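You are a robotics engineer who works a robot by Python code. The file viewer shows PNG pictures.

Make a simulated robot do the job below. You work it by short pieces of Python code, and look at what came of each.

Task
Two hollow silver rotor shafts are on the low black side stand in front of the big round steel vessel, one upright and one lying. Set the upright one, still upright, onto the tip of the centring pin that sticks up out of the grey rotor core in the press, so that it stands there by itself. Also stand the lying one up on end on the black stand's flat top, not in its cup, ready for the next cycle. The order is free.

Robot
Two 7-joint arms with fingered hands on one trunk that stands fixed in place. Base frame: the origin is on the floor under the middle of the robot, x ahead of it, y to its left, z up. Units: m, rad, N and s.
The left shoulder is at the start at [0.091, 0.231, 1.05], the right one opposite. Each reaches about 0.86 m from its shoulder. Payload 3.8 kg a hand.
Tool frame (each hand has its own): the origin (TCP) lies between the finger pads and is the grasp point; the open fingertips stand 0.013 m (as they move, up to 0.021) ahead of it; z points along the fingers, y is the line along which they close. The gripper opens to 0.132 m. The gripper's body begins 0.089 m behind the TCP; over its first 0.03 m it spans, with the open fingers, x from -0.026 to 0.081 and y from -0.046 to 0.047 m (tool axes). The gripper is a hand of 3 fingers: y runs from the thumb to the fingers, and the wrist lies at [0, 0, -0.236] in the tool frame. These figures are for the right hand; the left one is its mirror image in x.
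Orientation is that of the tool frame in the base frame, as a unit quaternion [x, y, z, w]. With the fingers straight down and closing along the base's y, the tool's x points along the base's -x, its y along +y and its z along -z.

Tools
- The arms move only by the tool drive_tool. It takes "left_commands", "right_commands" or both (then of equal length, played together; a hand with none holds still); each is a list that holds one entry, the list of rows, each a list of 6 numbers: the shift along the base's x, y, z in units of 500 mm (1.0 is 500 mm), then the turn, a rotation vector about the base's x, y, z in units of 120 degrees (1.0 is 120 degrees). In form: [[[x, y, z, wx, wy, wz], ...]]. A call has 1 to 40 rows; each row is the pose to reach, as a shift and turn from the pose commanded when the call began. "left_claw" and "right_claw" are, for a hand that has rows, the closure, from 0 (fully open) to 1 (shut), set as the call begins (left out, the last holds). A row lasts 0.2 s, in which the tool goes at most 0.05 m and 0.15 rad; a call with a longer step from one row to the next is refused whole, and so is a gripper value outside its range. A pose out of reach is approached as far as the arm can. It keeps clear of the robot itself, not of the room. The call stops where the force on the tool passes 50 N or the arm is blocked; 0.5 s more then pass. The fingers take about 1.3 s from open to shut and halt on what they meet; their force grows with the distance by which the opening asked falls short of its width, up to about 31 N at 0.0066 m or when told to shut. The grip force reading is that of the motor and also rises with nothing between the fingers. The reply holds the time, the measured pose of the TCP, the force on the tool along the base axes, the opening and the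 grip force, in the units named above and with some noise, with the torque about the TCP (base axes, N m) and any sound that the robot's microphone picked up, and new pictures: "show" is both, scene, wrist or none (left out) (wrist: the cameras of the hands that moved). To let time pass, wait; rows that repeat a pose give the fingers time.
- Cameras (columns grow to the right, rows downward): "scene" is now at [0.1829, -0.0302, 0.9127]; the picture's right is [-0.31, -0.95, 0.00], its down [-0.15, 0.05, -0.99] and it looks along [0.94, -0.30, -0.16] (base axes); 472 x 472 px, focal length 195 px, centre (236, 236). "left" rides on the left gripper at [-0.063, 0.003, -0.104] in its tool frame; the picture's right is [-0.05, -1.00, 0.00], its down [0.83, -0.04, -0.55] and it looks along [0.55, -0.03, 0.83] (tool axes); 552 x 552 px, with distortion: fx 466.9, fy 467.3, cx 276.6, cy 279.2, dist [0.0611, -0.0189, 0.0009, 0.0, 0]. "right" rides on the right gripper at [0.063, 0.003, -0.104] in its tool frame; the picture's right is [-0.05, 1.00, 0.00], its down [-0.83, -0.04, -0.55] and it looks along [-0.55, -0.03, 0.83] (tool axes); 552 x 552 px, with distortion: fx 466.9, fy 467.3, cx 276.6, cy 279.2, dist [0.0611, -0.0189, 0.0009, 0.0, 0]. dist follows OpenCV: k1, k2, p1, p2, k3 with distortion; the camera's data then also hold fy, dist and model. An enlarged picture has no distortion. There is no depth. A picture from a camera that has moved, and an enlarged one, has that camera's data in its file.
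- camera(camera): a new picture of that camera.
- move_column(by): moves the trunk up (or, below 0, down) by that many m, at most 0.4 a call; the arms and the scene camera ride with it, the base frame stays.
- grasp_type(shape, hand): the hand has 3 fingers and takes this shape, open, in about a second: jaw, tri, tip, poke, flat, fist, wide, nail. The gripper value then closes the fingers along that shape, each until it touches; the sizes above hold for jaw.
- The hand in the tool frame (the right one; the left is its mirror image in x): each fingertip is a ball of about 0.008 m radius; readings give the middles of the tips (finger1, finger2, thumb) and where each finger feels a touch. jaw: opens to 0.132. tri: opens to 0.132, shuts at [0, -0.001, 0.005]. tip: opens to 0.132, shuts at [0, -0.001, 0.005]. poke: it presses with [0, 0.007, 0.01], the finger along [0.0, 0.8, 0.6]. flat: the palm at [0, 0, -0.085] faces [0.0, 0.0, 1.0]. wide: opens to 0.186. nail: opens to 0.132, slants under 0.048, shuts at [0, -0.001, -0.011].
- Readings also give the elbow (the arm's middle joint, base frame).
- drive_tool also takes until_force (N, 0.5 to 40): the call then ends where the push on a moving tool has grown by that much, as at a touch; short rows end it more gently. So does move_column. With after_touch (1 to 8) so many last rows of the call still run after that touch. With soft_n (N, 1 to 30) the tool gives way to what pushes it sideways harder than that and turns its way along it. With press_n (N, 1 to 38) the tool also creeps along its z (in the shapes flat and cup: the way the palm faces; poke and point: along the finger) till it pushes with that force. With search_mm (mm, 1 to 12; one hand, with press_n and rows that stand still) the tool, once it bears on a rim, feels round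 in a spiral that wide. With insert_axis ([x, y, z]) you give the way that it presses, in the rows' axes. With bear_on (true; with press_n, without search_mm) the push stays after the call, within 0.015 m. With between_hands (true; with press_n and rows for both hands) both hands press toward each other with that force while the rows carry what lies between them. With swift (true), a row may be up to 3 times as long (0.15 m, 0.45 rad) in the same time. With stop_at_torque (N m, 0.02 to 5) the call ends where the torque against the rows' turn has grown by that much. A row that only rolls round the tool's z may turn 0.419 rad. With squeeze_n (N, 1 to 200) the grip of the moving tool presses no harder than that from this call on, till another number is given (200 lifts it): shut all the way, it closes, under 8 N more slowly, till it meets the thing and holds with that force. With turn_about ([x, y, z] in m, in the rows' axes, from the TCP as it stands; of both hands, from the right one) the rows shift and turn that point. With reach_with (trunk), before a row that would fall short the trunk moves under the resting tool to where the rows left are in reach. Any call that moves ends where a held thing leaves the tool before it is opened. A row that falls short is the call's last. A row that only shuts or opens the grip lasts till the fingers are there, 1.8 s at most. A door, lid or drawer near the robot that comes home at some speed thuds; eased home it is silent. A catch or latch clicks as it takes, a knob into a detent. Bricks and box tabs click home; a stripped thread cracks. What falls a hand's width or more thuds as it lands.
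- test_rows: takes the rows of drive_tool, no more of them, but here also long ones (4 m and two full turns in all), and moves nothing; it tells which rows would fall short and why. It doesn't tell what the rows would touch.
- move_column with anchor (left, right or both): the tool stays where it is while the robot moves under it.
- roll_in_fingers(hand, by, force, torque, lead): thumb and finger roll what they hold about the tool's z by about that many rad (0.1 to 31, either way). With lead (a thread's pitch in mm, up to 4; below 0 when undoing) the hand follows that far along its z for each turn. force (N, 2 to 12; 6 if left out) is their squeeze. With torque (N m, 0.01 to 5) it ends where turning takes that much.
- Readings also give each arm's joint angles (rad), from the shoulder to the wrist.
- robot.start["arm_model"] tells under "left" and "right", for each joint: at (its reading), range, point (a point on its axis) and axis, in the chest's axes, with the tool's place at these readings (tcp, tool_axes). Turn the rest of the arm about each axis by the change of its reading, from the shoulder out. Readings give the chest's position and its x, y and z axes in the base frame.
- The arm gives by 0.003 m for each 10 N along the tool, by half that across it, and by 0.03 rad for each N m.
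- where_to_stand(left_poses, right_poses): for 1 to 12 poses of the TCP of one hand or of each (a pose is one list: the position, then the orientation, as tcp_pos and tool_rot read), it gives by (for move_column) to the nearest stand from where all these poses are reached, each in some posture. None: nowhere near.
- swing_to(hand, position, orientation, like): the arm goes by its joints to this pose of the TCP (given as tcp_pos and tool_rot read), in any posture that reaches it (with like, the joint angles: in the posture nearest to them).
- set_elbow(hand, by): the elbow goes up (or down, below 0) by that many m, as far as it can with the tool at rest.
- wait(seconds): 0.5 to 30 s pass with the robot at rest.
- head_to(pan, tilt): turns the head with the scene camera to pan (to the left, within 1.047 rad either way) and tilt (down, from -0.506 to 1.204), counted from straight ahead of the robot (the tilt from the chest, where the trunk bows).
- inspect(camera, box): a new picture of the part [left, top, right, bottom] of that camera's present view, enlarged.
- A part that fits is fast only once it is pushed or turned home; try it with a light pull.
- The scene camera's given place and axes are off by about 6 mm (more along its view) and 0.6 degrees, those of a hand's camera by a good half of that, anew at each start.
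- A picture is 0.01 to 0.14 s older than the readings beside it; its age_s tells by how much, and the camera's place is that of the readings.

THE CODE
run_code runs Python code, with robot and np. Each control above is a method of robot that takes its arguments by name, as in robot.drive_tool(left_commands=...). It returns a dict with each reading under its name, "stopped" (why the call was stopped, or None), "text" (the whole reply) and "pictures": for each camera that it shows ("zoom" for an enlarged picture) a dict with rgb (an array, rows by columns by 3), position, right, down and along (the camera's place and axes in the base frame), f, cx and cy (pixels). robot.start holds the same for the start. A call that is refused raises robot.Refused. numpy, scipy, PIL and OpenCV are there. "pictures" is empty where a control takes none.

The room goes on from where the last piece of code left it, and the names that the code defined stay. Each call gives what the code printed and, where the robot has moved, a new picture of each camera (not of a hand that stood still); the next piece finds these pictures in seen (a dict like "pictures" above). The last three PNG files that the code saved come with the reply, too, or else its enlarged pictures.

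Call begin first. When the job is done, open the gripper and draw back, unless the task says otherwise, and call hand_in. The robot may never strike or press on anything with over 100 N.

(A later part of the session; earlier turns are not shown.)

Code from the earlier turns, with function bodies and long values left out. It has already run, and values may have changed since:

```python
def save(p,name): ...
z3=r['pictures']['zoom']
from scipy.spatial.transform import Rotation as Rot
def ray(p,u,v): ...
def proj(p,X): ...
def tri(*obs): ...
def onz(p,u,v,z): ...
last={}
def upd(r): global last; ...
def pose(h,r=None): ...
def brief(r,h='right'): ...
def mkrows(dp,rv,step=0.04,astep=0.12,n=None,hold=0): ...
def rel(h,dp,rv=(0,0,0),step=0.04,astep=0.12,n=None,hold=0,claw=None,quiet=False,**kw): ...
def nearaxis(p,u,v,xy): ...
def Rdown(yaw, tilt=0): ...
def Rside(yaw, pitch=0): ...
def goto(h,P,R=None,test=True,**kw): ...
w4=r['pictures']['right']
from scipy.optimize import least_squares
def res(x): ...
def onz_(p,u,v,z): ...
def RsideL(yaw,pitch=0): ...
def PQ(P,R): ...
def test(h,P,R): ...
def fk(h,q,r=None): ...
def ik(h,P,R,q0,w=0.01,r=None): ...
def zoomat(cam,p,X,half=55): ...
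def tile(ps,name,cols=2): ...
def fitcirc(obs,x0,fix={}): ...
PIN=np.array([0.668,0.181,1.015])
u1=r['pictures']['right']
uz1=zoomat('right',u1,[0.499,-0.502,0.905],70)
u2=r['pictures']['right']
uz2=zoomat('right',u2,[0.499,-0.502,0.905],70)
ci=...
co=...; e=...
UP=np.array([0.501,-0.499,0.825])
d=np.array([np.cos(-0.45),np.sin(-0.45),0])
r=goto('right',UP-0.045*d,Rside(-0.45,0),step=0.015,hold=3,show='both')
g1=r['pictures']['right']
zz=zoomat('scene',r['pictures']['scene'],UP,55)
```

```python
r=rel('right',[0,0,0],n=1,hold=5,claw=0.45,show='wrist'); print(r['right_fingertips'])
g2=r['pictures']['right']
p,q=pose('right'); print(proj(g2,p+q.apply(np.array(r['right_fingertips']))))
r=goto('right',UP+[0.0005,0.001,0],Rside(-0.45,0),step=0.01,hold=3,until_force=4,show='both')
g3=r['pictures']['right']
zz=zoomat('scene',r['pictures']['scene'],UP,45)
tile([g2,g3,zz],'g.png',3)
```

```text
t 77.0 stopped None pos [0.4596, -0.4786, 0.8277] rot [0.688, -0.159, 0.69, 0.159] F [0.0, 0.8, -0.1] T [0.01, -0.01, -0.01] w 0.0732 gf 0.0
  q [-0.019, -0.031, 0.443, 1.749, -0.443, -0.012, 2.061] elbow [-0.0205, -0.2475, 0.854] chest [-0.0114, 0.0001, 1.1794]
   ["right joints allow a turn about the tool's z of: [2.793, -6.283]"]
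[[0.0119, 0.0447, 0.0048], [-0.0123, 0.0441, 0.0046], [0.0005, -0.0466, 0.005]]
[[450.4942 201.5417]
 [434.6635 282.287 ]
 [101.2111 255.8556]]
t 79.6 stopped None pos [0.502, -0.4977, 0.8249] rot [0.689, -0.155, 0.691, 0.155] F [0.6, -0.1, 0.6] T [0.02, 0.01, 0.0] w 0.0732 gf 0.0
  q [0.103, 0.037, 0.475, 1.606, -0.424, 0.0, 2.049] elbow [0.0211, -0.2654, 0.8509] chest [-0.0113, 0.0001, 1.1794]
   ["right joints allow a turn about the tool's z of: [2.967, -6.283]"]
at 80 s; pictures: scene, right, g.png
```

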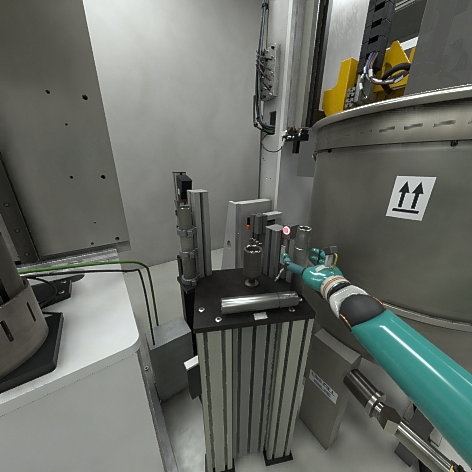

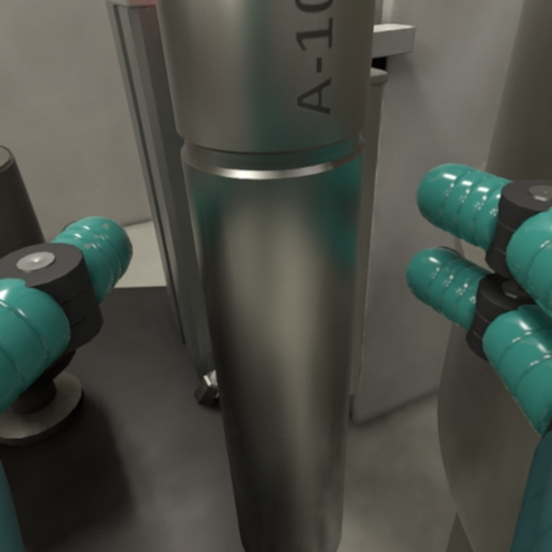

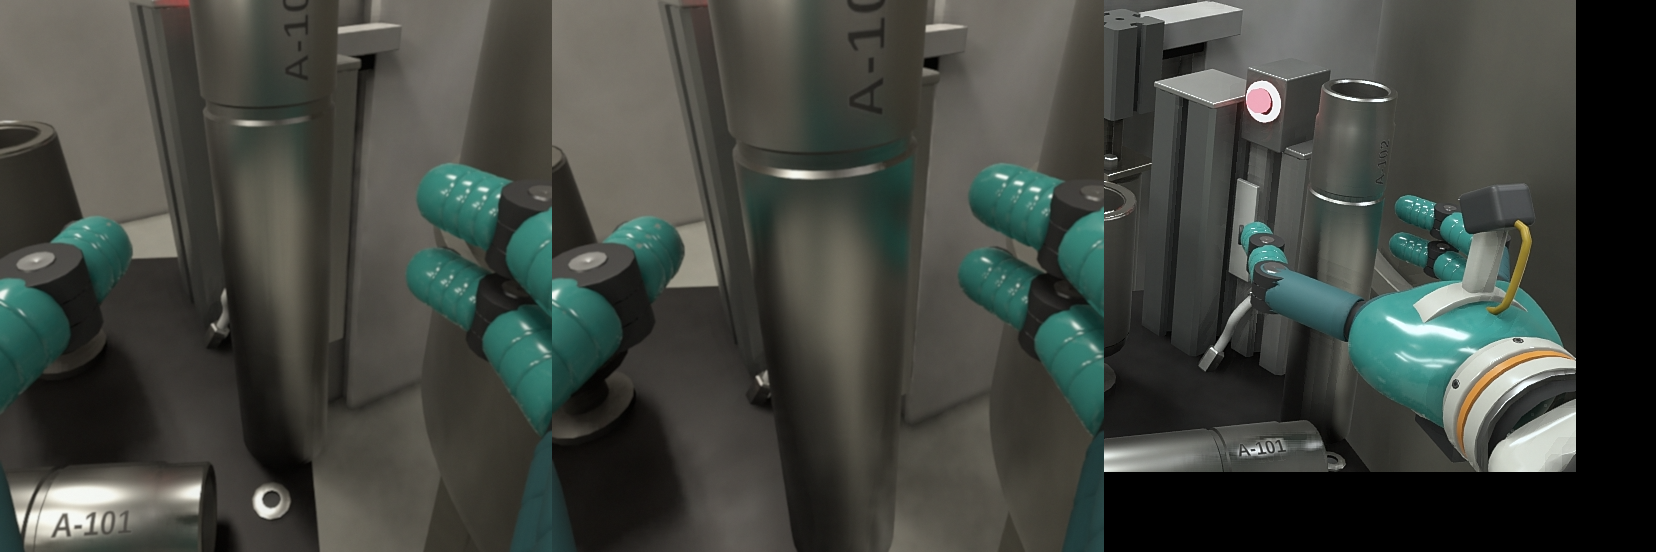

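```python
def fitcyl(obs,x0,axis=(0,0,1),r_fix=None):
    a=np.array(axis,float)
    def res(x):
        out=[]
        for p,uvs in obs:
            for u,v in uvs:
                o,d=ray(p,u,v); n=np.cross(d,a); n/=np.linalg.norm(n)
                out.append(abs(np.dot(np.r_[x[:2],0.8]-o,n))-x[2])
        if r_fix: out.append(10*(x[2]-r_fix))
        return out
    s=least_squares(res,x0); return s.x,np.abs(s.fun).max()
print(fitcyl([(g2,[(204,115),(334,110),(244,440),(326,440)]),(g3,[(182,160),(364,152),(240,530),(342,530)]),(u2,[(228,246),(306,246),(249,440),(309,440)])],[0.501,-0.499,0.0195]))
for p,u in [(g2,[(204,115),(334,110),(244,440),(326,440)]),(g3,[(182,160),(364,152),(240,530),(342,530)])]:
    print(fitcyl([(p,u)],[0.501,-0.499,0.0195],r_fix=0.0195))
za=robot.inspect(camera='right',box=[90,120,470,500])['pictures']['zoom']
```

```text
(array([ 0.4965, -0.496 ,  0.0193]), np.float64(0.0011802300292439415))
(array([ 0.4977, -0.4961,  0.0195]), np.float64(0.0007575733498669975))
(array([ 0.4975, -0.4966,  0.0195]), np.float64(0.000660806637542085))
at 80 s; pictures: 110_zoom.png
```

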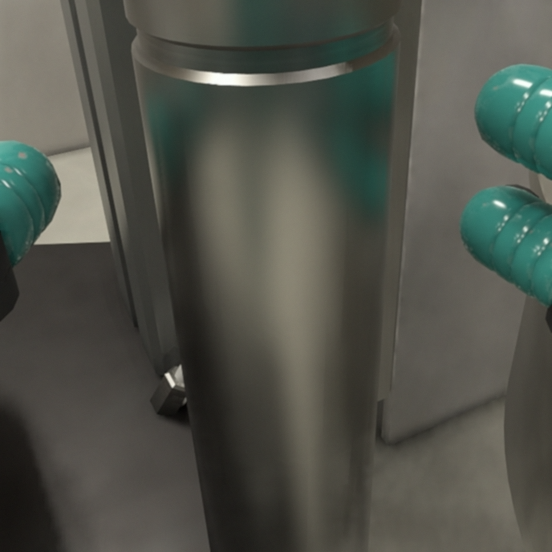

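```python
r=rel('right',-0.005*d,n=2,hold=2)
r=rel('right',[0,0,0],n=1,hold=6,claw=1.0,squeeze_n=6,show='wrist'); print(r['right_fingertips']); g4=r['pictures']['right']
r=rel('right',[0,0,0],n=1,hold=4,claw=1.0,squeeze_n=200,show='wrist'); print(r['right_fingertips']); g5=r['pictures']['right']
print(r['text'])
tile([g4,g5],'g.png')
```

```text
t 80.5 stopped None pos [0.4967, -0.4946, 0.8252] rot [0.69, -0.156, 0.69, 0.156] F [-0.5, 0.4, 1.0] T [0.0, 0.03, -0.02] w 0.0732 gf 0.0
  q [0.089, 0.031, 0.471, 1.621, -0.421, -0.002, 2.047] elbow [0.0134, -0.2648, 0.8549] chest [-0.0114, 0.0001, 1.1794]
   ["right joints allow a turn about the tool's z of: [2.967, -6.283]"]
t 83.7 stopped None pos [0.4967, -0.4949, 0.8252] rot [0.688, -0.157, 0.691, 0.157] F [-0.7, -1.8, 0.1] T [0.0, 0.02, -0.06] w 0.0369 gf 6.6
  q [0.091, 0.031, 0.473, 1.62, -0.421, -0.002, 2.047] elbow [0.0134, -0.2648, 0.8549] chest [-0.0114, -0.0, 1.1794]
   ["right joints allow a turn about the tool's z of: [2.967, -6.283]"]
[[0.0118, 0.027, 0.0057], [-0.0114, 0.0272, 0.0054], [-0.0003, -0.0265, 0.0041]]
t 85.3 stopped None pos [0.4971, -0.4945, 0.8252] rot [0.689, -0.155, 0.691, 0.155] F [1.4, -1.0, 1.6] T [0.02, 0.01, -0.02] w 0.0354 gf 30.8
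  q [0.091, 0.03, 0.473, 1.618, -0.422, 0.002, 2.047] elbow [0.0151, -0.2645, 0.8548] chest [-0.0113, -0.0, 1.1794]
   ["right joints allow a turn about the tool's z of: [2.967, -6.283]"]
[[0.0119, 0.026, 0.005], [-0.0126, 0.0259, 0.0056], [-0.0004, -0.0245, 0.0025]]
clock: 85.3
left_tcp_pos: [0.4388, 0.4132, 1.4078]
left_tool_rot: [0.351, 0.529, -0.257, 0.729]
left_force: [-0.4, -0.7, -0.2]
left_mean force: [0.1, -0.11, -0.13]
left_torque: [0.01, -0.01, 0.01]
left_gripper_width: 0.1317
left_grip_force: 0.0
left_shape: jaw
left_fingertips: [[-0.012, 0.0735, 0.0055], [0.0116, 0.074, 0.0053], [0.0002, -0.0745, 0.0041]]
left_joint angles: [2.965, 2.143, -2.395, 1.543, -0.031, 0.955, -3.002]
left_elbow: [0.0307, 0.5501, 1.2391]
right_tcp_pos: [0.4971, -0.4945, 0.8252]
right_tool_rot: [0.689, -0.155, 0.691, 0.155]
right_force: [1.4, -1.0, 1.6]
right_mean force: [0.55, -1.14, 0.03]
right_torque: [0.02, 0.01, -0.02]
right_gripper_width: 0.0354
right_grip_force: 30.8
right_shape: jaw
right_fingertips: [[0.0119, 0.026, 0.005], [-0.0126, 0.0259, 0.0056], [-0.0004, -0.0245, 0.0025]]
right_touch: [[0.0122, 0.0204, 0.0054], [-0.0119, 0.0208, 0.0055], [0.0002, -0.0197, 0.0036]]
right_joint angles: [0.091, 0.03, 0.473, 1.618, -0.422, 0.002, 2.047]
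right_elbow: [0.0151, -0.2645, 0.8548]
right joints allow a turn about the tool's z of: [2.967, -6.283]
trunk travel left (down, up): [-0.476, 0.006]
chest position: [-0.0113, -0.0, 1.1794]
chest axes: [[0.9885, 0.0, -0.1515], [0.0, 1.0, 0.0001], [0.1515, -0.0001, 0.9885]]
head pan, tilt: [-0.602, 0.351]
at 85 s; pictures: scene, right, g.png
```

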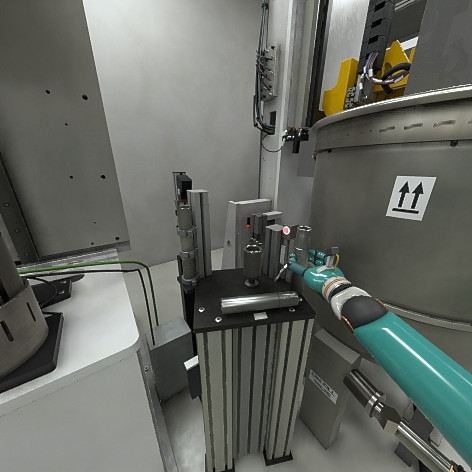

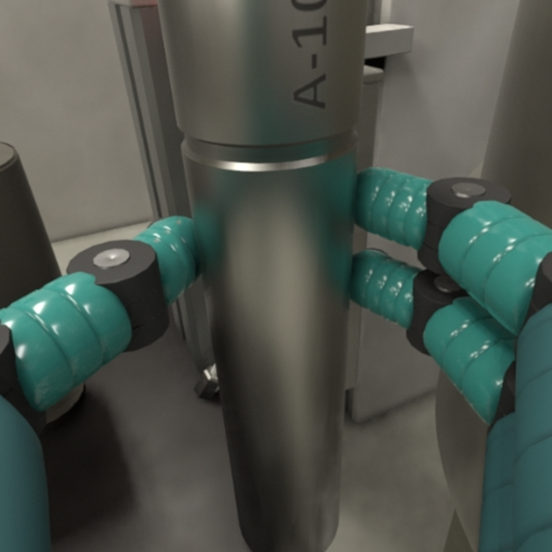

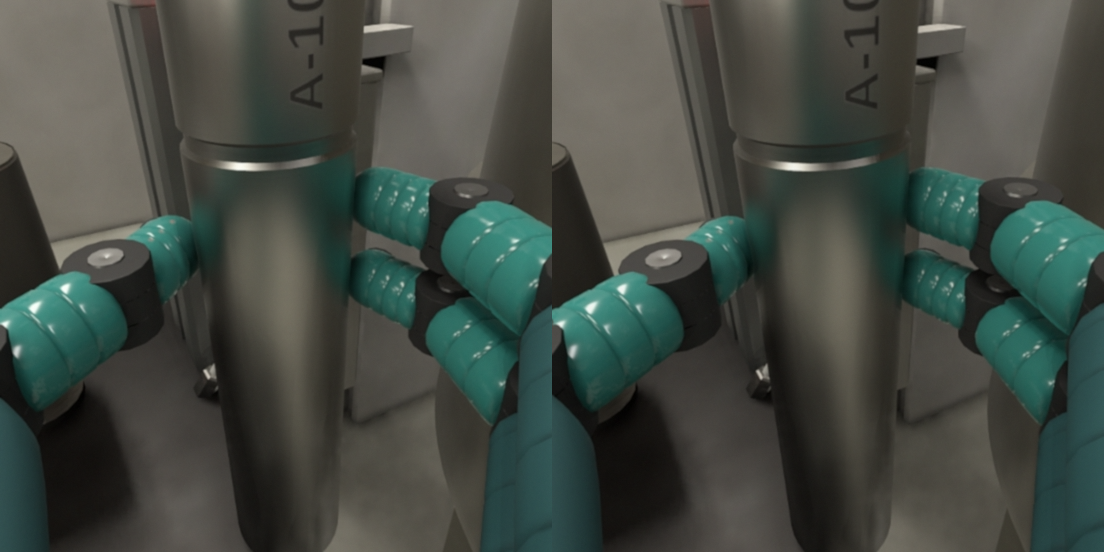

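```python
def touch(r,h='right'): print('tips',r[h+'_fingertips'],'touch',r.get(h+'_touch'),'meanF',r.get(h+'_mean force'))
r=rel('right',[0,0,0.02],n=5,hold=4,show='wrist'); touch(r); g6=r['pictures']['right']
r=upd(robot.wait(seconds=1.5)); brief(r); touch(r)
g7=robot.camera(camera='right')['pictures']['right']
tile([g5,g6,g7],'g.png',3)
```

```text
t 87.2 stopped None pos [0.4953, -0.4952, 0.8433] rot [0.69, -0.156, 0.69, 0.156] F [-0.1, -0.1, -10.3] T [0.02, 0.03, -0.02] w 0.0354 gf 31.3
  q [0.068, 0.054, 0.44, 1.693, -0.396, -0.073, 2.053] elbow [0.0102, -0.2714, 0.851] chest [-0.0117, -0.0009, 1.179]
   ["right joints allow a turn about the tool's z of: [2.618, -6.283]"]
tips [[0.0119, 0.026, 0.005], [-0.0126, 0.0259, 0.0056], [-0.0004, -0.0245, 0.0025]] touch [[0.0124, 0.0208, 0.0048], [-0.0118, 0.0208, 0.0057], [0.0002, -0.0195, 0.0044]] meanF [-0.11, -0.11, -9.85]
t 88.7 stopped None pos [0.4952, -0.4951, 0.843] rot [0.69, -0.156, 0.69, 0.156] F [0.4, -0.5, -9.3] T [0.07, 0.03, 0.0] w 0.0354 gf 31.2
  q [0.068, 0.054, 0.44, 1.693, -0.398, -0.073, 2.053] elbow [0.0102, -0.2714, 0.851] chest [-0.0117, -0.0009, 1.179]
tips [[0.0119, 0.026, 0.005], [-0.0126, 0.0259, 0.0056], [-0.0004, -0.0245, 0.0025]] touch [[0.012, 0.0208, 0.0054], [-0.0119, 0.0211, 0.0055], [0.0001, -0.0183, 0.0046]] meanF [-0.12, -0.08, -9.67]
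at 89 s; pictures: scene, right, g.png
```

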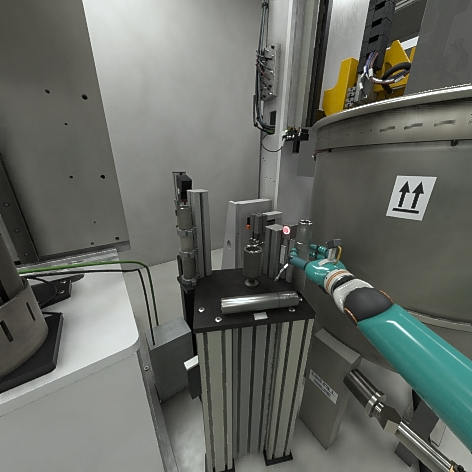

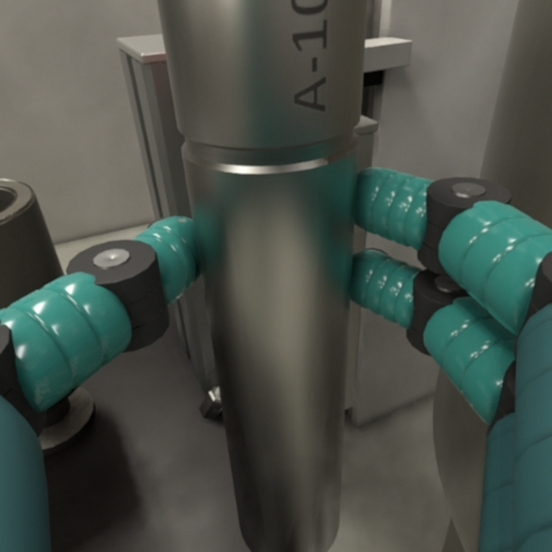

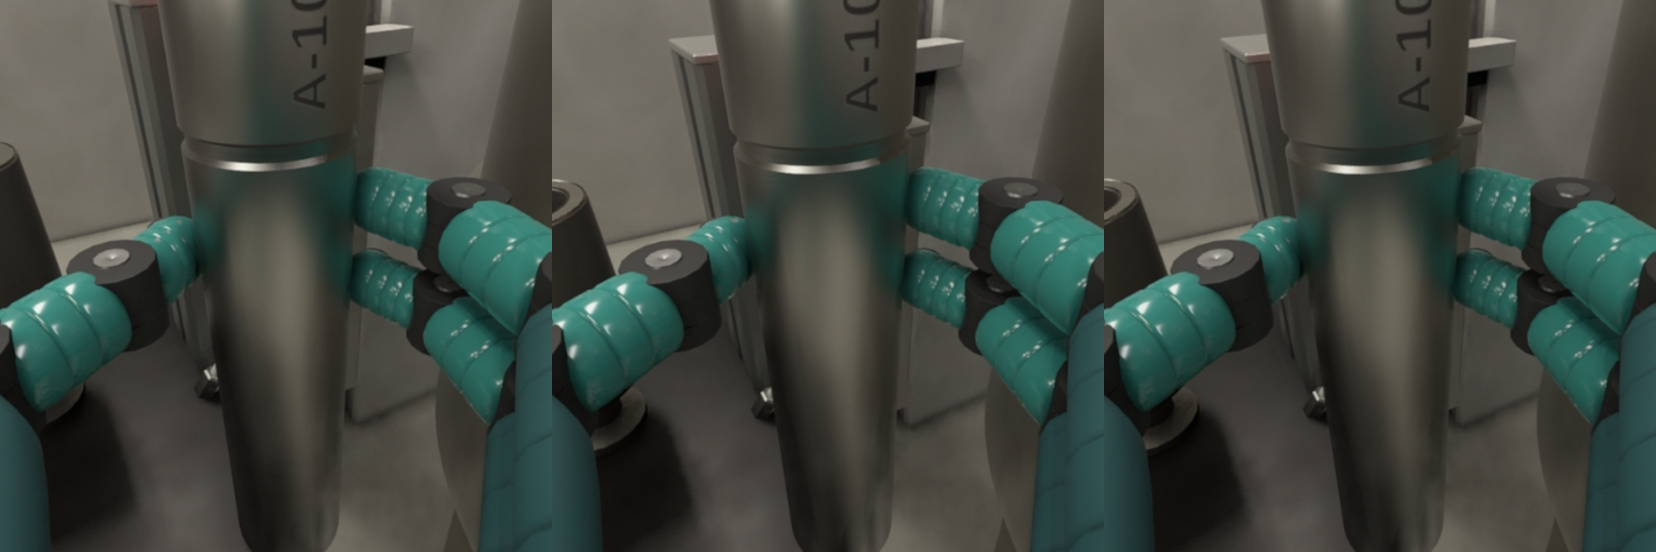

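```python
r=goto('right',[0.49,-0.485,0.99],Rside(-0.45,0),step=0.015,astep=0.05)
if r and not r['stopped']: r=goto('right',[0.52,-0.38,1.12],Rside(-0.2,0),step=0.02,astep=0.05)
if r and not r['stopped']: r=goto('right',[0.57,-0.08,1.19],Rside(0.3,0),step=0.02,astep=0.05,hold=2); touch(r)
robot.head_to(pan=0.3,tilt=0.16)
```

```text
t 91.1 stopped None pos [0.4905, -0.4858, 0.9897] rot [0.69, -0.155, 0.69, 0.154] F [-0.1, -0.6, -9.7] T [0.03, 0.04, -0.02] w 0.0351 gf 31.0
  q [0.047, 0.304, 0.316, 2.126, -0.265, -0.611, 2.115] elbow [0.0054, -0.3466, 0.8674] chest [-0.0114, -0.0009, 1.1787]
   ["right joints allow a turn about the tool's z of: [1.745, -6.283]"]
t 93.5 stopped None pos [0.5195, -0.3799, 1.1213] rot [0.705, -0.071, 0.702, 0.074] F [1.2, 0.6, -9.3] T [0.03, 0.02, 0.0] w 0.0351 gf 31.0
  q [0.295, 0.534, 0.195, 2.351, 0.007, -1.045, 2.049] elbow [0.0939, -0.4044, 0.9117] chest [-0.0129, -0.0002, 1.1799]
   ["right joints allow a turn about the tool's z of: [1.92, -6.283]"]
t 97.7 stopped None pos [0.5705, -0.0795, 1.1904] rot [0.7, 0.104, 0.699, -0.105] F [0.2, 0.1, -9.7] T [-0.01, 0.02, 0.03] w 0.0351 gf 31.1
  q [0.808, 0.314, -0.258, 2.197, 0.031, -1.183, 2.016] elbow [0.2459, -0.295, 0.9508] chest [-0.0124, 0.0003, 1.1795]
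   ["right joints allow a turn about the tool's z of: [1.396, -6.283]"]
tips [[0.0119, 0.026, 0.005], [-0.0126, 0.0259, 0.0056], [-0.0004, -0.0245, 0.0025]] touch [[0.0118, 0.0216, 0.0052], [-0.0118, 0.0213, 0.0053], [0.0001, -0.0193, 0.0038]] meanF [0.18, 0.13, -9.59]
at 99 s; pictures: scene, right
```

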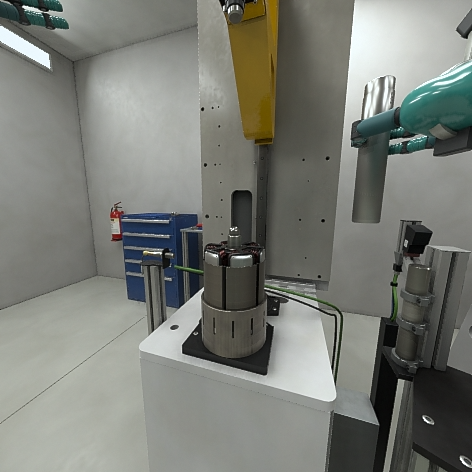

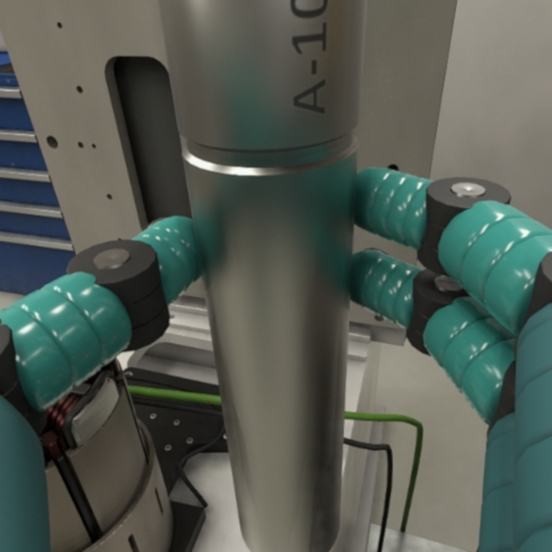

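```python
test('left',[0.56,0.40,1.12],RsideL(-1.0,-0.2))
test('left',[0.54,0.41,1.13],RsideL(-0.9,0.0))
brief(last,'left')
```

```text
left hand would fall short: row 1, 2, 3, 4, 5, 6, 7, 8 (row 1: joint 1, 7 at its end (1 is at the shoulder); short by 0.03 m and 0.017 rad; another posture of the arm reaches the last pose; with reach_with the robot looks for a place from which the rows are in reach)
left fingertips at the last pose, as now bent (base frame): [[0.624, 0.437, 1.133], [0.626, 0.433, 1.11], [0.499, 0.356, 1.121]]
left hand would fall short: row 1, 2, 3, 4, 5, 6, 7, 8 (row 1: joint 1, 7 at its end (1 is at the shoulder); short by 0.025 m and 0.017 rad; another posture of the arm reaches the last pose; with reach_with the robot looks for a place from which the rows are in reach)
left fingertips at the last pose, as now bent (base frame): [[0.601, 0.452, 1.143], [0.601, 0.452, 1.119], [0.484, 0.36, 1.13]]
t 97.7 stopped None pos [0.4387, 0.4129, 1.4069] rot [0.351, 0.529, -0.257, 0.728] F [-0.2, -0.3, 0.2] T [0.0, -0.01, -0.01] w 0.1317 gf 0.1
  q [2.964, 2.142, -2.405, 1.543, -0.024, 0.955, -3.009] elbow [0.0314, 0.5536, 1.2392] chest [-0.0124, 0.0003, 1.1795]
   ["right joints allow a turn about the tool's z of: [1.396, -6.283]"]
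at 99 s; pictures: scene
```

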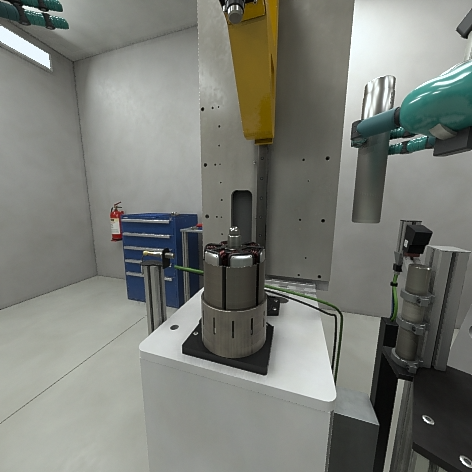

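```python
RL=RsideL(-0.64,0)*Rot.from_rotvec([0,0,-np.pi/2])
p,q=pose('left')
r=goto('left',p,q*Rot.from_rotvec([0,0,-1.3]))
r=goto('left',[0.57,0.42,1.10],RL,hold=2)
```

```text
t 102.7 stopped None pos [0.4384, 0.4126, 1.4067] rot [0.041, -0.634, 0.646, -0.424] F [-0.9, -0.6, -0.3] T [0.03, 0.02, 0.01] w 0.1317 gf 0.1
  q [2.513, 2.077, -2.091, 1.566, 0.18, 0.958, -1.85] elbow [0.0183, 0.5488, 1.2693] chest [-0.0134, 0.0014, 1.1807]
   ["left joints allow a turn about the tool's z of: [1.222, -4.887]"]
t 105.2 stopped None pos [0.5702, 0.4187, 1.0989] rot [-0.315, 0.632, -0.632, 0.319] F [0.3, -0.3, -0.8] T [0.01, 0.05, 0.03] w 0.1317 gf 0.0
  q [1.656, 1.669, -2.108, 1.543, 1.045, 0.86, -2.468] elbow [0.1326, 0.5341, 1.265] chest [-0.0115, 0.0005, 1.179]
   ["left joints allow a turn about the tool's z of: [0.524, -5.411]"]
at 105 s; pictures: scene, right, left
```

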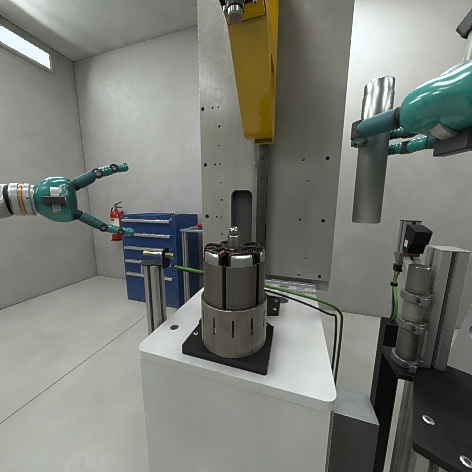

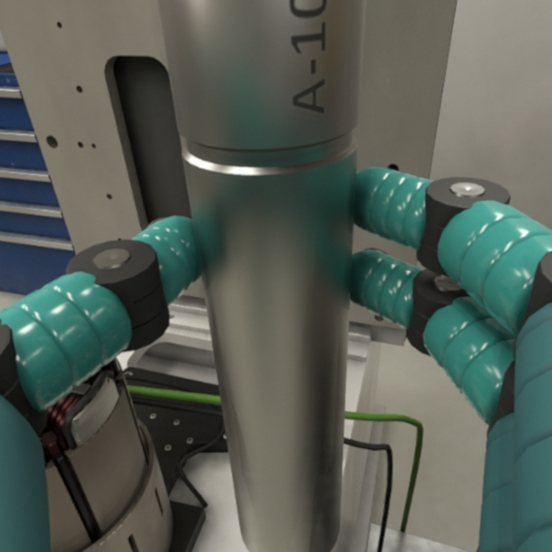

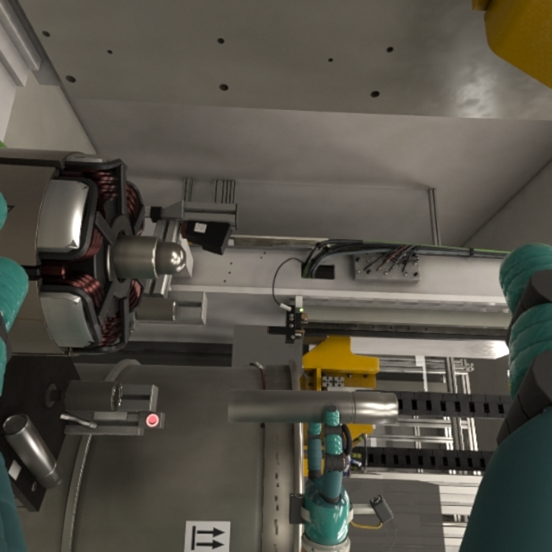

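```python
YAW=0.6; dz=np.array([np.cos(YAW),np.sin(YAW),0])
r=goto('right',np.r_[PIN[:2],1.19]-0.0045*dz,Rside(YAW,0),step=0.02,astep=0.05,hold=2)
r=goto('right',np.r_[PIN[:2],1.175]-0.0045*dz,Rside(YAW,0),step=0.005,astep=0.05,hold=3,until_force=3); touch(r)
def look2(X,hs=40,hl=80):
    s=robot.camera(camera='scene')['pictures']['scene']; l=robot.camera(camera='left')['pictures']['left']
    return zoomat('scene',s,X,hs),zoomat('left',l,X,hl)
a1,b1=look2([0.668,0.181,1.05]); a2,b2=look2([0.668,0.181,1.13],70,200)
tile([a1,b1,a2,b2],'al.png')
```

```text
t 109.4 stopped None pos [0.6658, 0.1777, 1.1893] rot [0.676, 0.208, 0.675, -0.21] F [0.4, 0.0, -9.9] T [0.0, 0.07, 0.01] w 0.0352 gf 31.0
  q [1.244, 0.002, -0.436, 1.335, 0.045, -0.691, 2.054] elbow [0.3094, -0.156, 1.0429] chest [-0.0114, 0.0004, 1.1777]
   ["right joints allow a turn about the tool's z of: [1.571, -6.283]"]
t 110.7 stopped None pos [0.6627, 0.1775, 1.1747] rot [0.674, 0.211, 0.677, -0.207] F [0.1, -0.5, -9.5] T [-0.03, 0.03, 0.06] w 0.0352 gf 31.0
  q [1.21, -0.009, -0.445, 1.342, 0.016, -0.668, 2.051] elbow [0.2996, -0.1601, 1.0308] chest [-0.0114, 0.0004, 1.1777]
   ["right joints allow a turn about the tool's z of: [1.222, -6.283]"]
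tips [[0.0119, 0.026, 0.005], [-0.0126, 0.0259, 0.0056], [-0.0004, -0.0245, 0.0025]] touch [[0.0112, 0.0207, 0.0044], [-0.0122, 0.0206, 0.0049], [0.0002, -0.0188, 0.0035]] meanF [-0.04, -0.02, -9.43]
at 111 s; pictures: scene, right, al.png
```

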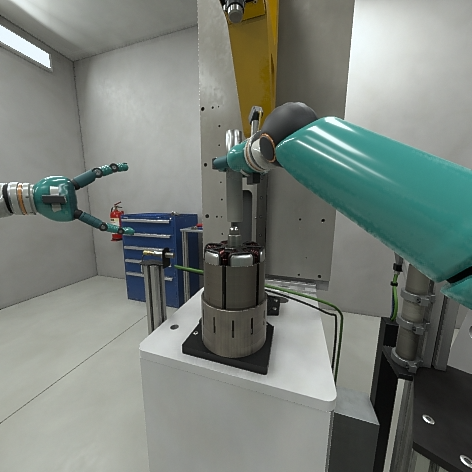

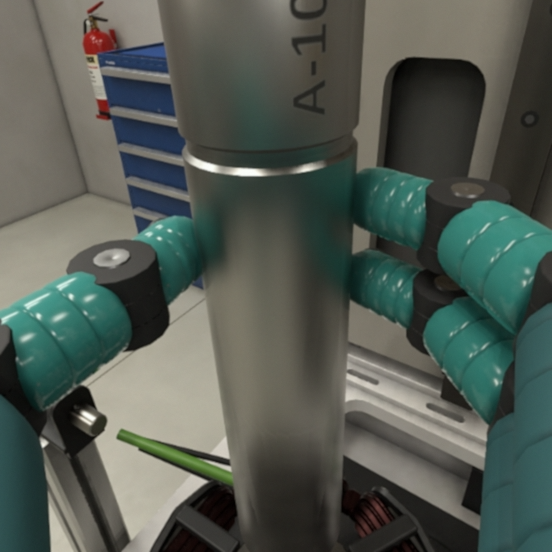

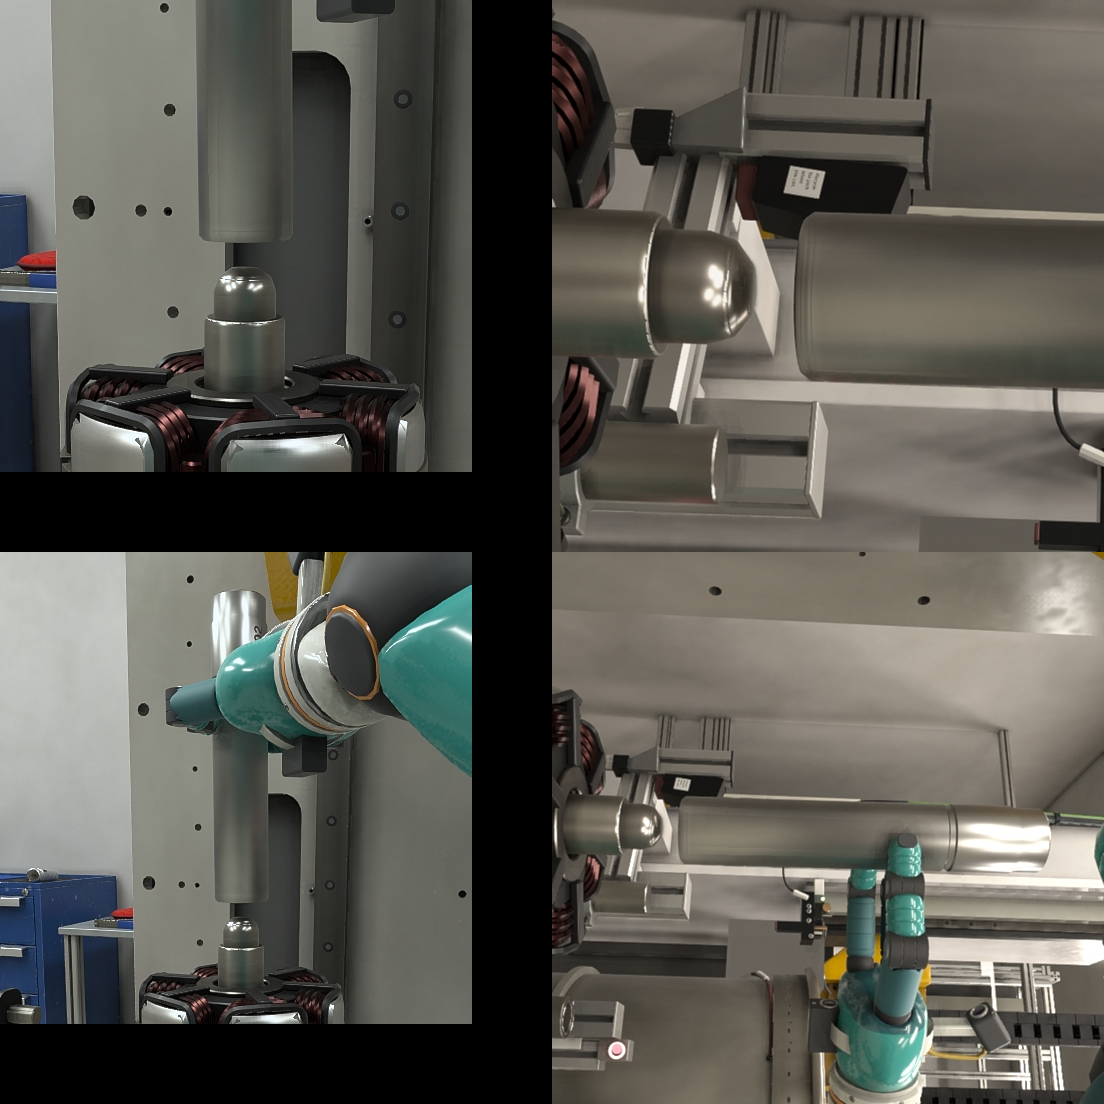

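```python
def mid(p,a,b,xy=PIN[:2]):
    A,oa=nearaxis(p,*a,xy);B,ob=nearaxis(p,*b,xy); return 'z %.4f off(left+) %.4f dia %.4f'%((A[2]+B[2])/2,(oa+ob)/2,abs(oa-ob))
print('scene pin',mid(a1,(204,335),(285,335)),mid(a1,(214,300),(276,300)))
print('scene shaft',mid(a1,(199,225),(292,225)),mid(a1,(196,20),(292,20)),mid(a2,(213,55),(265,55)))
print('left pin',mid(b1,(85,211),(85,357)),mid(b1,(140,230),(140,343)))
print('left shaft',mid(b1,(275,213),(275,381)),mid(b1,(530,217),(530,388)),mid(b2,(470,258),(470,319)))
print(nearaxis(a1,245,239,PIN[:2]),nearaxis(a1,245,268,PIN[:2]),nearaxis(a1,204,320,PIN[:2]))
print(a1['along'],b1['along'])
```

```text
scene pin z 1.0089 off(left+) -0.0030 dia 0.0349 z 1.0241 off(left+) -0.0032 dia 0.0266
scene shaft z 1.0563 off(left+) -0.0034 dia 0.0395 z 1.1408 off(left+) -0.0029 dia 0.0396 z 1.2546 off(left+) -0.0020 dia 0.0362
left pin z 1.0055 off(left+) -0.0033 dia 0.0339 z 1.0182 off(left+) -0.0034 dia 0.0262
left shaft z 1.0495 off(left+) -0.0047 dia 0.0391 z 1.1090 off(left+) -0.0038 dia 0.0400 z 1.2427 off(left+) -0.0034 dia 0.0357
(array([0.669 , 0.1779, 1.0503]), -0.0032) (array([0.669 , 0.1779, 1.0379]), -0.0032) (array([0.6631, 0.1946, 1.0155]), 0.0145)
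[ 0.9427  0.2927 -0.1601] [ 0.3356 -0.9416  0.0265]
at 111 s; pictures: none, as the robot has not moved
```

```python
r=rel('right',[0.0012,0.0008,-0.004],n=2,hold=2)
r=rel('right',[0,0,-0.009],n=5,hold=3,until_force=3); touch(r)
a1,b1=look2([0.668,0.181,1.04],30,60)
tile([a1,b1],'al.png')
```

```text
t 111.6 stopped None pos [0.664, 0.18, 1.1717] rot [0.675, 0.21, 0.677, -0.207] F [-0.5, -0.6, -9.7] T [0.03, 0.09, -0.02] w 0.0352 gf 31.0
  q [1.206, -0.012, -0.445, 1.333, 0.009, -0.66, 2.051] elbow [0.302, -0.1548, 1.0283] chest [-0.0113, 0.0004, 1.1777]
   ["right joints allow a turn about the tool's z of: [1.222, -6.283]"]
t 113.4 stopped None pos [0.6637, 0.179, 1.1624] rot [0.674, 0.211, 0.677, -0.207] F [-0.2, 0.1, -9.0] T [-0.01, 0.06, -0.01] w 0.0352 gf 31.3
  q [1.187, -0.017, -0.447, 1.33, -0.002, -0.642, 2.049] elbow [0.2979, -0.1604, 1.0259] chest [-0.0113, 0.0004, 1.1777]
   ["right joints allow a turn about the tool's z of: [1.222, -6.283]"]
tips [[0.0119, 0.026, 0.005], [-0.0126, 0.0259, 0.0056], [-0.0004, -0.0245, 0.0025]] touch [[0.011, 0.0212, 0.0053], [-0.0117, 0.0213, 0.0046], [-0.0004, -0.0189, 0.0044]] meanF [0.41, 0.15, -9.51]
at 113 s; pictures: scene, right, al.png
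```

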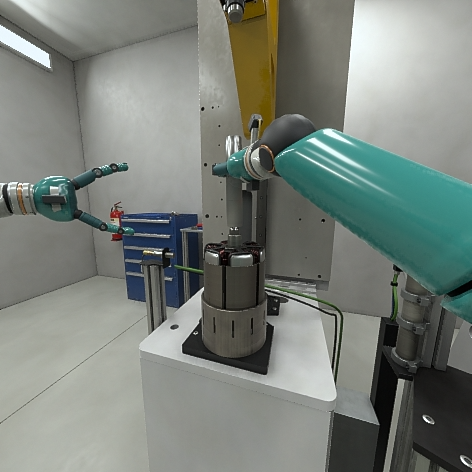

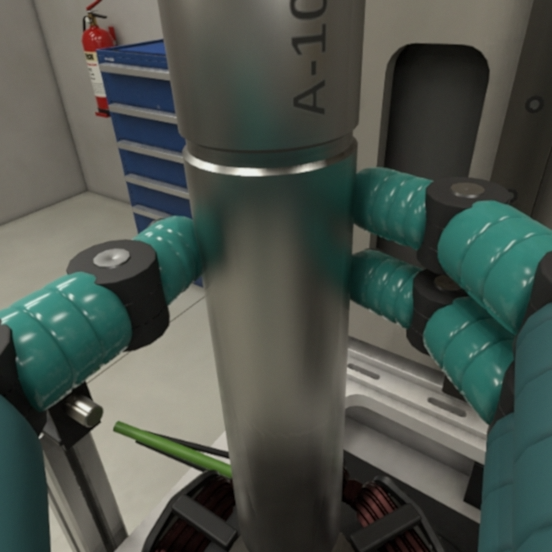

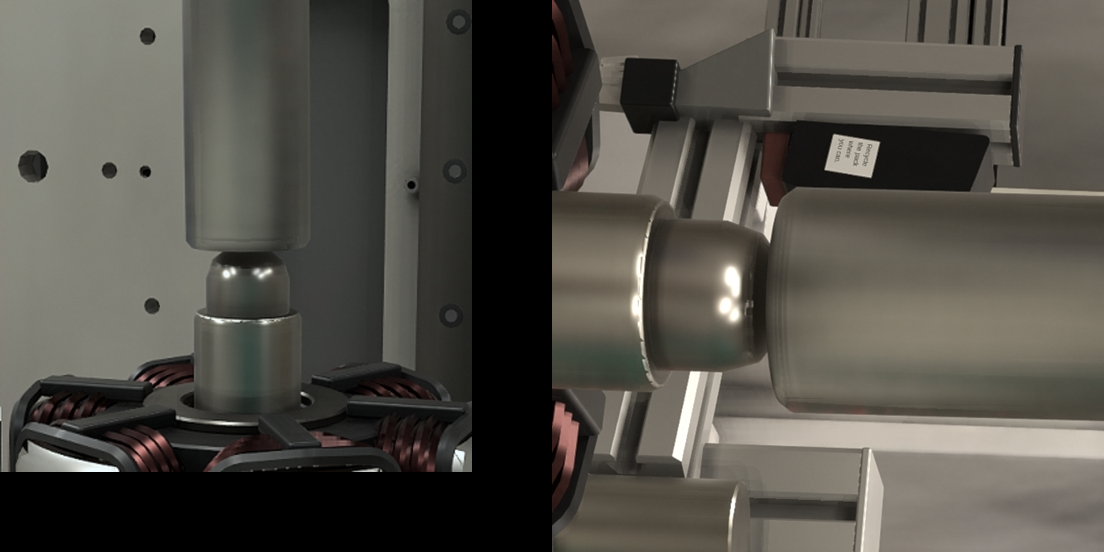

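```python
r=rel('right',[0.0005,0.0002,-0.002],n=1,hold=1,quiet=True)
r=rel('right',[0,0,-0.017],n=14,hold=3,until_force=5); touch(r)
a1,b1=look2([0.668,0.181,1.03],30,60)
tile([a1,b1],'al.png')
```

```text
t 117.6 stopped None pos [0.6639, 0.1799, 1.1431] rot [0.674, 0.21, 0.677, -0.206] F [1.5, 0.8, -9.5] T [-0.02, 0.03, 0.01] w 0.0352 gf 30.9
  q [1.15, -0.031, -0.449, 1.319, -0.028, -0.606, 2.046] elbow [0.2942, -0.1575, 1.0154] chest [-0.0113, 0.0004, 1.1777]
   ["right joints allow a turn about the tool's z of: [1.047, -6.283]"]
tips [[0.0119, 0.026, 0.005], [-0.0126, 0.0259, 0.0056], [-0.0004, -0.0245, 0.0025]] touch [[0.0105, 0.0214, 0.0054], [-0.0123, 0.0212, 0.0052], [0.0, -0.0187, 0.0048]] meanF [0.24, 0.21, -9.85]
at 118 s; pictures: scene, right, al.png
```

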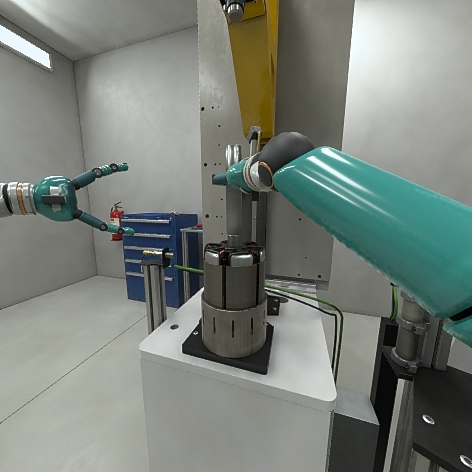

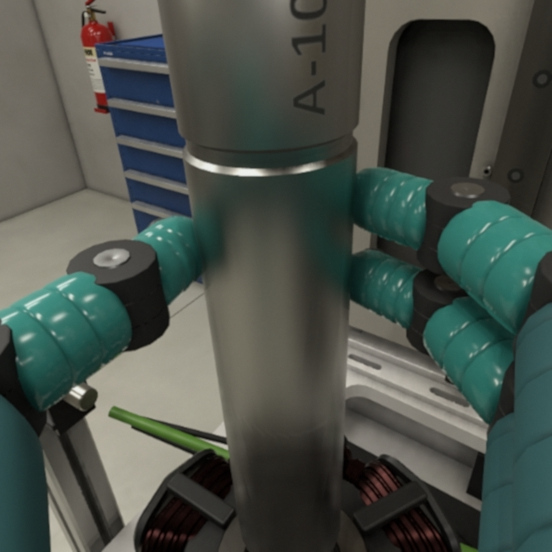

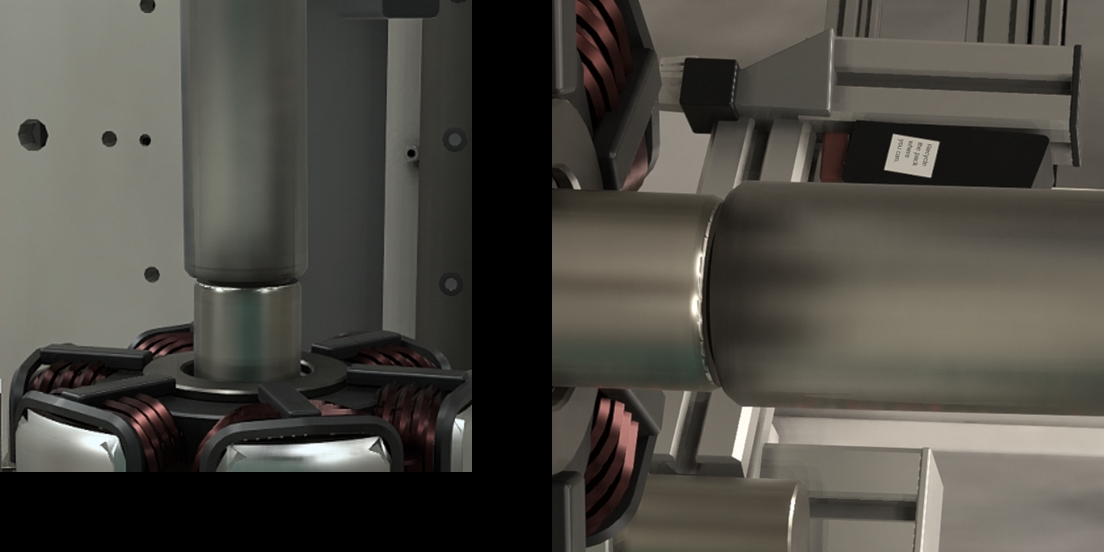

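```python
r=rel('right',[0,0,-0.006],n=12,hold=2,until_force=8)
r=upd(robot.wait(seconds=0.8)); brief(r); touch(r)
a1,b1=look2([0.668,0.181,1.03],30,60)
tile([a1,b1],'al.png')
```

```text
t 120.7 stopped stopped in row 13 (right hand): the force on the tool changed by as much as was asked; the commanded pose now lies on the row's line, as far along as the tool got pos [0.6635, 0.1797, 1.1404] rot [0.674, 0.211, 0.678, -0.206] F [-0.2, 0.3, -3.7] T [-0.04, 0.0, 0.0] w 0.035 gf 31.2
  q [1.148, -0.033, -0.447, 1.312, -0.03, -0.599, 2.042] elbow [0.2904, -0.1544, 1.0144] chest [-0.0119, 0.0002, 1.1777]
   ["right joints allow a turn about the tool's z of: [1.047, -6.283]", "stopped in row 13 (right hand): the force on the tool changed by as much as was asked; the commanded pose now lies on the row's line, as far along as the tool got"]
t 121.5 stopped None pos [0.6637, 0.1798, 1.1405] rot [0.674, 0.211, 0.678, -0.206] F [-0.7, -1.5, -5.0] T [0.02, 0.04, -0.02] w 0.035 gf 30.8
  q [1.148, -0.033, -0.447, 1.312, -0.03, -0.599, 2.042] elbow [0.2904, -0.1544, 1.0144] chest [-0.0117, 0.0003, 1.1777]
tips [[0.0119, 0.026, 0.005], [-0.0126, 0.0259, 0.0056], [-0.0004, -0.0245, 0.0025]] touch [[0.0112, 0.0208, 0.0051], [-0.0121, 0.0211, 0.0054], [-0.0007, -0.0188, 0.0036]] meanF [-0.23, -0.47, -3.99]
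at 121 s; pictures: scene, al.png
```

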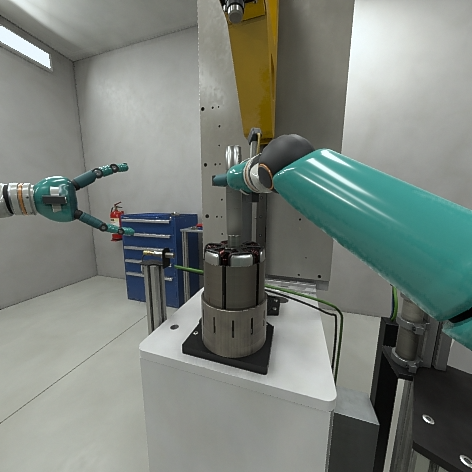

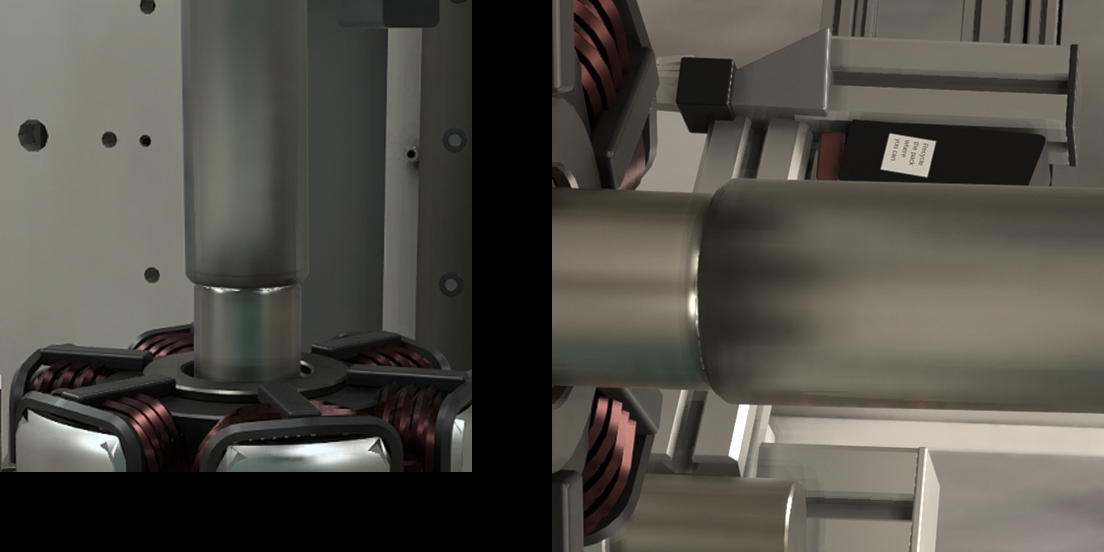

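```python
r=rel('right',[0,0,-0.0007],n=2,hold=4); touch(r)
r=rel('right',[0,0,0],n=1,hold=3,claw=1.0,squeeze_n=6); touch(r)
r=rel('right',[0,0,0],n=1,hold=4,claw=0.62); touch(r)
r=rel('right',[0,0,0],n=1,hold=4,claw=0.3); touch(r)
a1,b1=look2([0.668,0.181,1.11],60,190)
tile([a1,b1],'al.png')
```

```text
t 122.7 stopped None pos [0.6637, 0.1799, 1.1404] rot [0.674, 0.21, 0.678, -0.206] F [-0.3, -0.6, -5.0] T [-0.02, 0.05, -0.01] w 0.0353 gf 31.2
  q [1.147, -0.035, -0.445, 1.312, -0.031, -0.595, 2.042] elbow [0.2904, -0.1544, 1.0144] chest [-0.0118, 0.0002, 1.1777]
   ["right joints allow a turn about the tool's z of: [1.047, -6.283]"]
tips [[0.0119, 0.026, 0.005], [-0.0126, 0.0259, 0.0056], [-0.0004, -0.0245, 0.0025]] touch [[0.0109, 0.0215, 0.0053], [-0.0113, 0.0221, 0.0053], [0.0002, -0.0188, 0.0038]] meanF [0.12, -0.83, -4.2]
t 124.0 stopped None pos [0.6636, 0.1798, 1.1407] rot [0.674, 0.211, 0.677, -0.208] F [-0.1, -1.4, -3.3] T [-0.01, -0.01, 0.02] w 0.036 gf 6.1
  q [1.148, -0.033, -0.447, 1.312, -0.03, -0.595, 2.04] elbow [0.2904, -0.1544, 1.0144] chest [-0.0119, 0.0002, 1.1777]
   ["right joints allow a turn about the tool's z of: [1.047, -6.283]"]
tips [[0.0119, 0.026, 0.005], [-0.0126, 0.0259, 0.0056], [0.0004, -0.0272, 0.0039]] touch [[0.0116, 0.0193, 0.0052], [-0.0119, 0.0198, 0.006], [0.0002, -0.02, 0.0042]] meanF [-0.28, -0.6, -3.69]
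t 126.9 stopped None pos [0.6654, 0.1808, 1.1409] rot [0.673, 0.21, 0.678, -0.207] F [-0.9, 0.3, -0.2] T [-0.03, -0.02, -0.03] w 0.0488 gf 0.1
  q [1.148, -0.037, -0.445, 1.307, -0.033, -0.592, 2.04] elbow [0.2923, -0.1552, 1.0126] chest [-0.0125, 0.0006, 1.1785]
   ["right joints allow a turn about the tool's z of: [1.047, -6.283]"]
tips [[0.0114, 0.0332, 0.0048], [-0.012, 0.0338, 0.006], [0.0003, -0.0342, 0.0045]] touch None meanF [0.03, -0.15, -0.75]
t 128.9 stopped None pos [0.6654, 0.1808, 1.141] rot [0.673, 0.211, 0.678, -0.207] F [0.8, 0.6, -0.7] T [0.0, 0.0, -0.01] w 0.0919 gf 0.0
  q [1.148, -0.037, -0.443, 1.307, -0.033, -0.592, 2.04] elbow [0.2923, -0.1552, 1.0126] chest [-0.0125, 0.0006, 1.1785]
   ["right joints allow a turn about the tool's z of: [1.047, -6.283]"]
tips [[0.0118, 0.0538, 0.0056], [-0.0129, 0.0538, 0.0057], [-0.0011, -0.055, 0.0038]] touch None meanF [0.01, 0.01, -0.1]
at 129 s; pictures: scene, right, al.png
```

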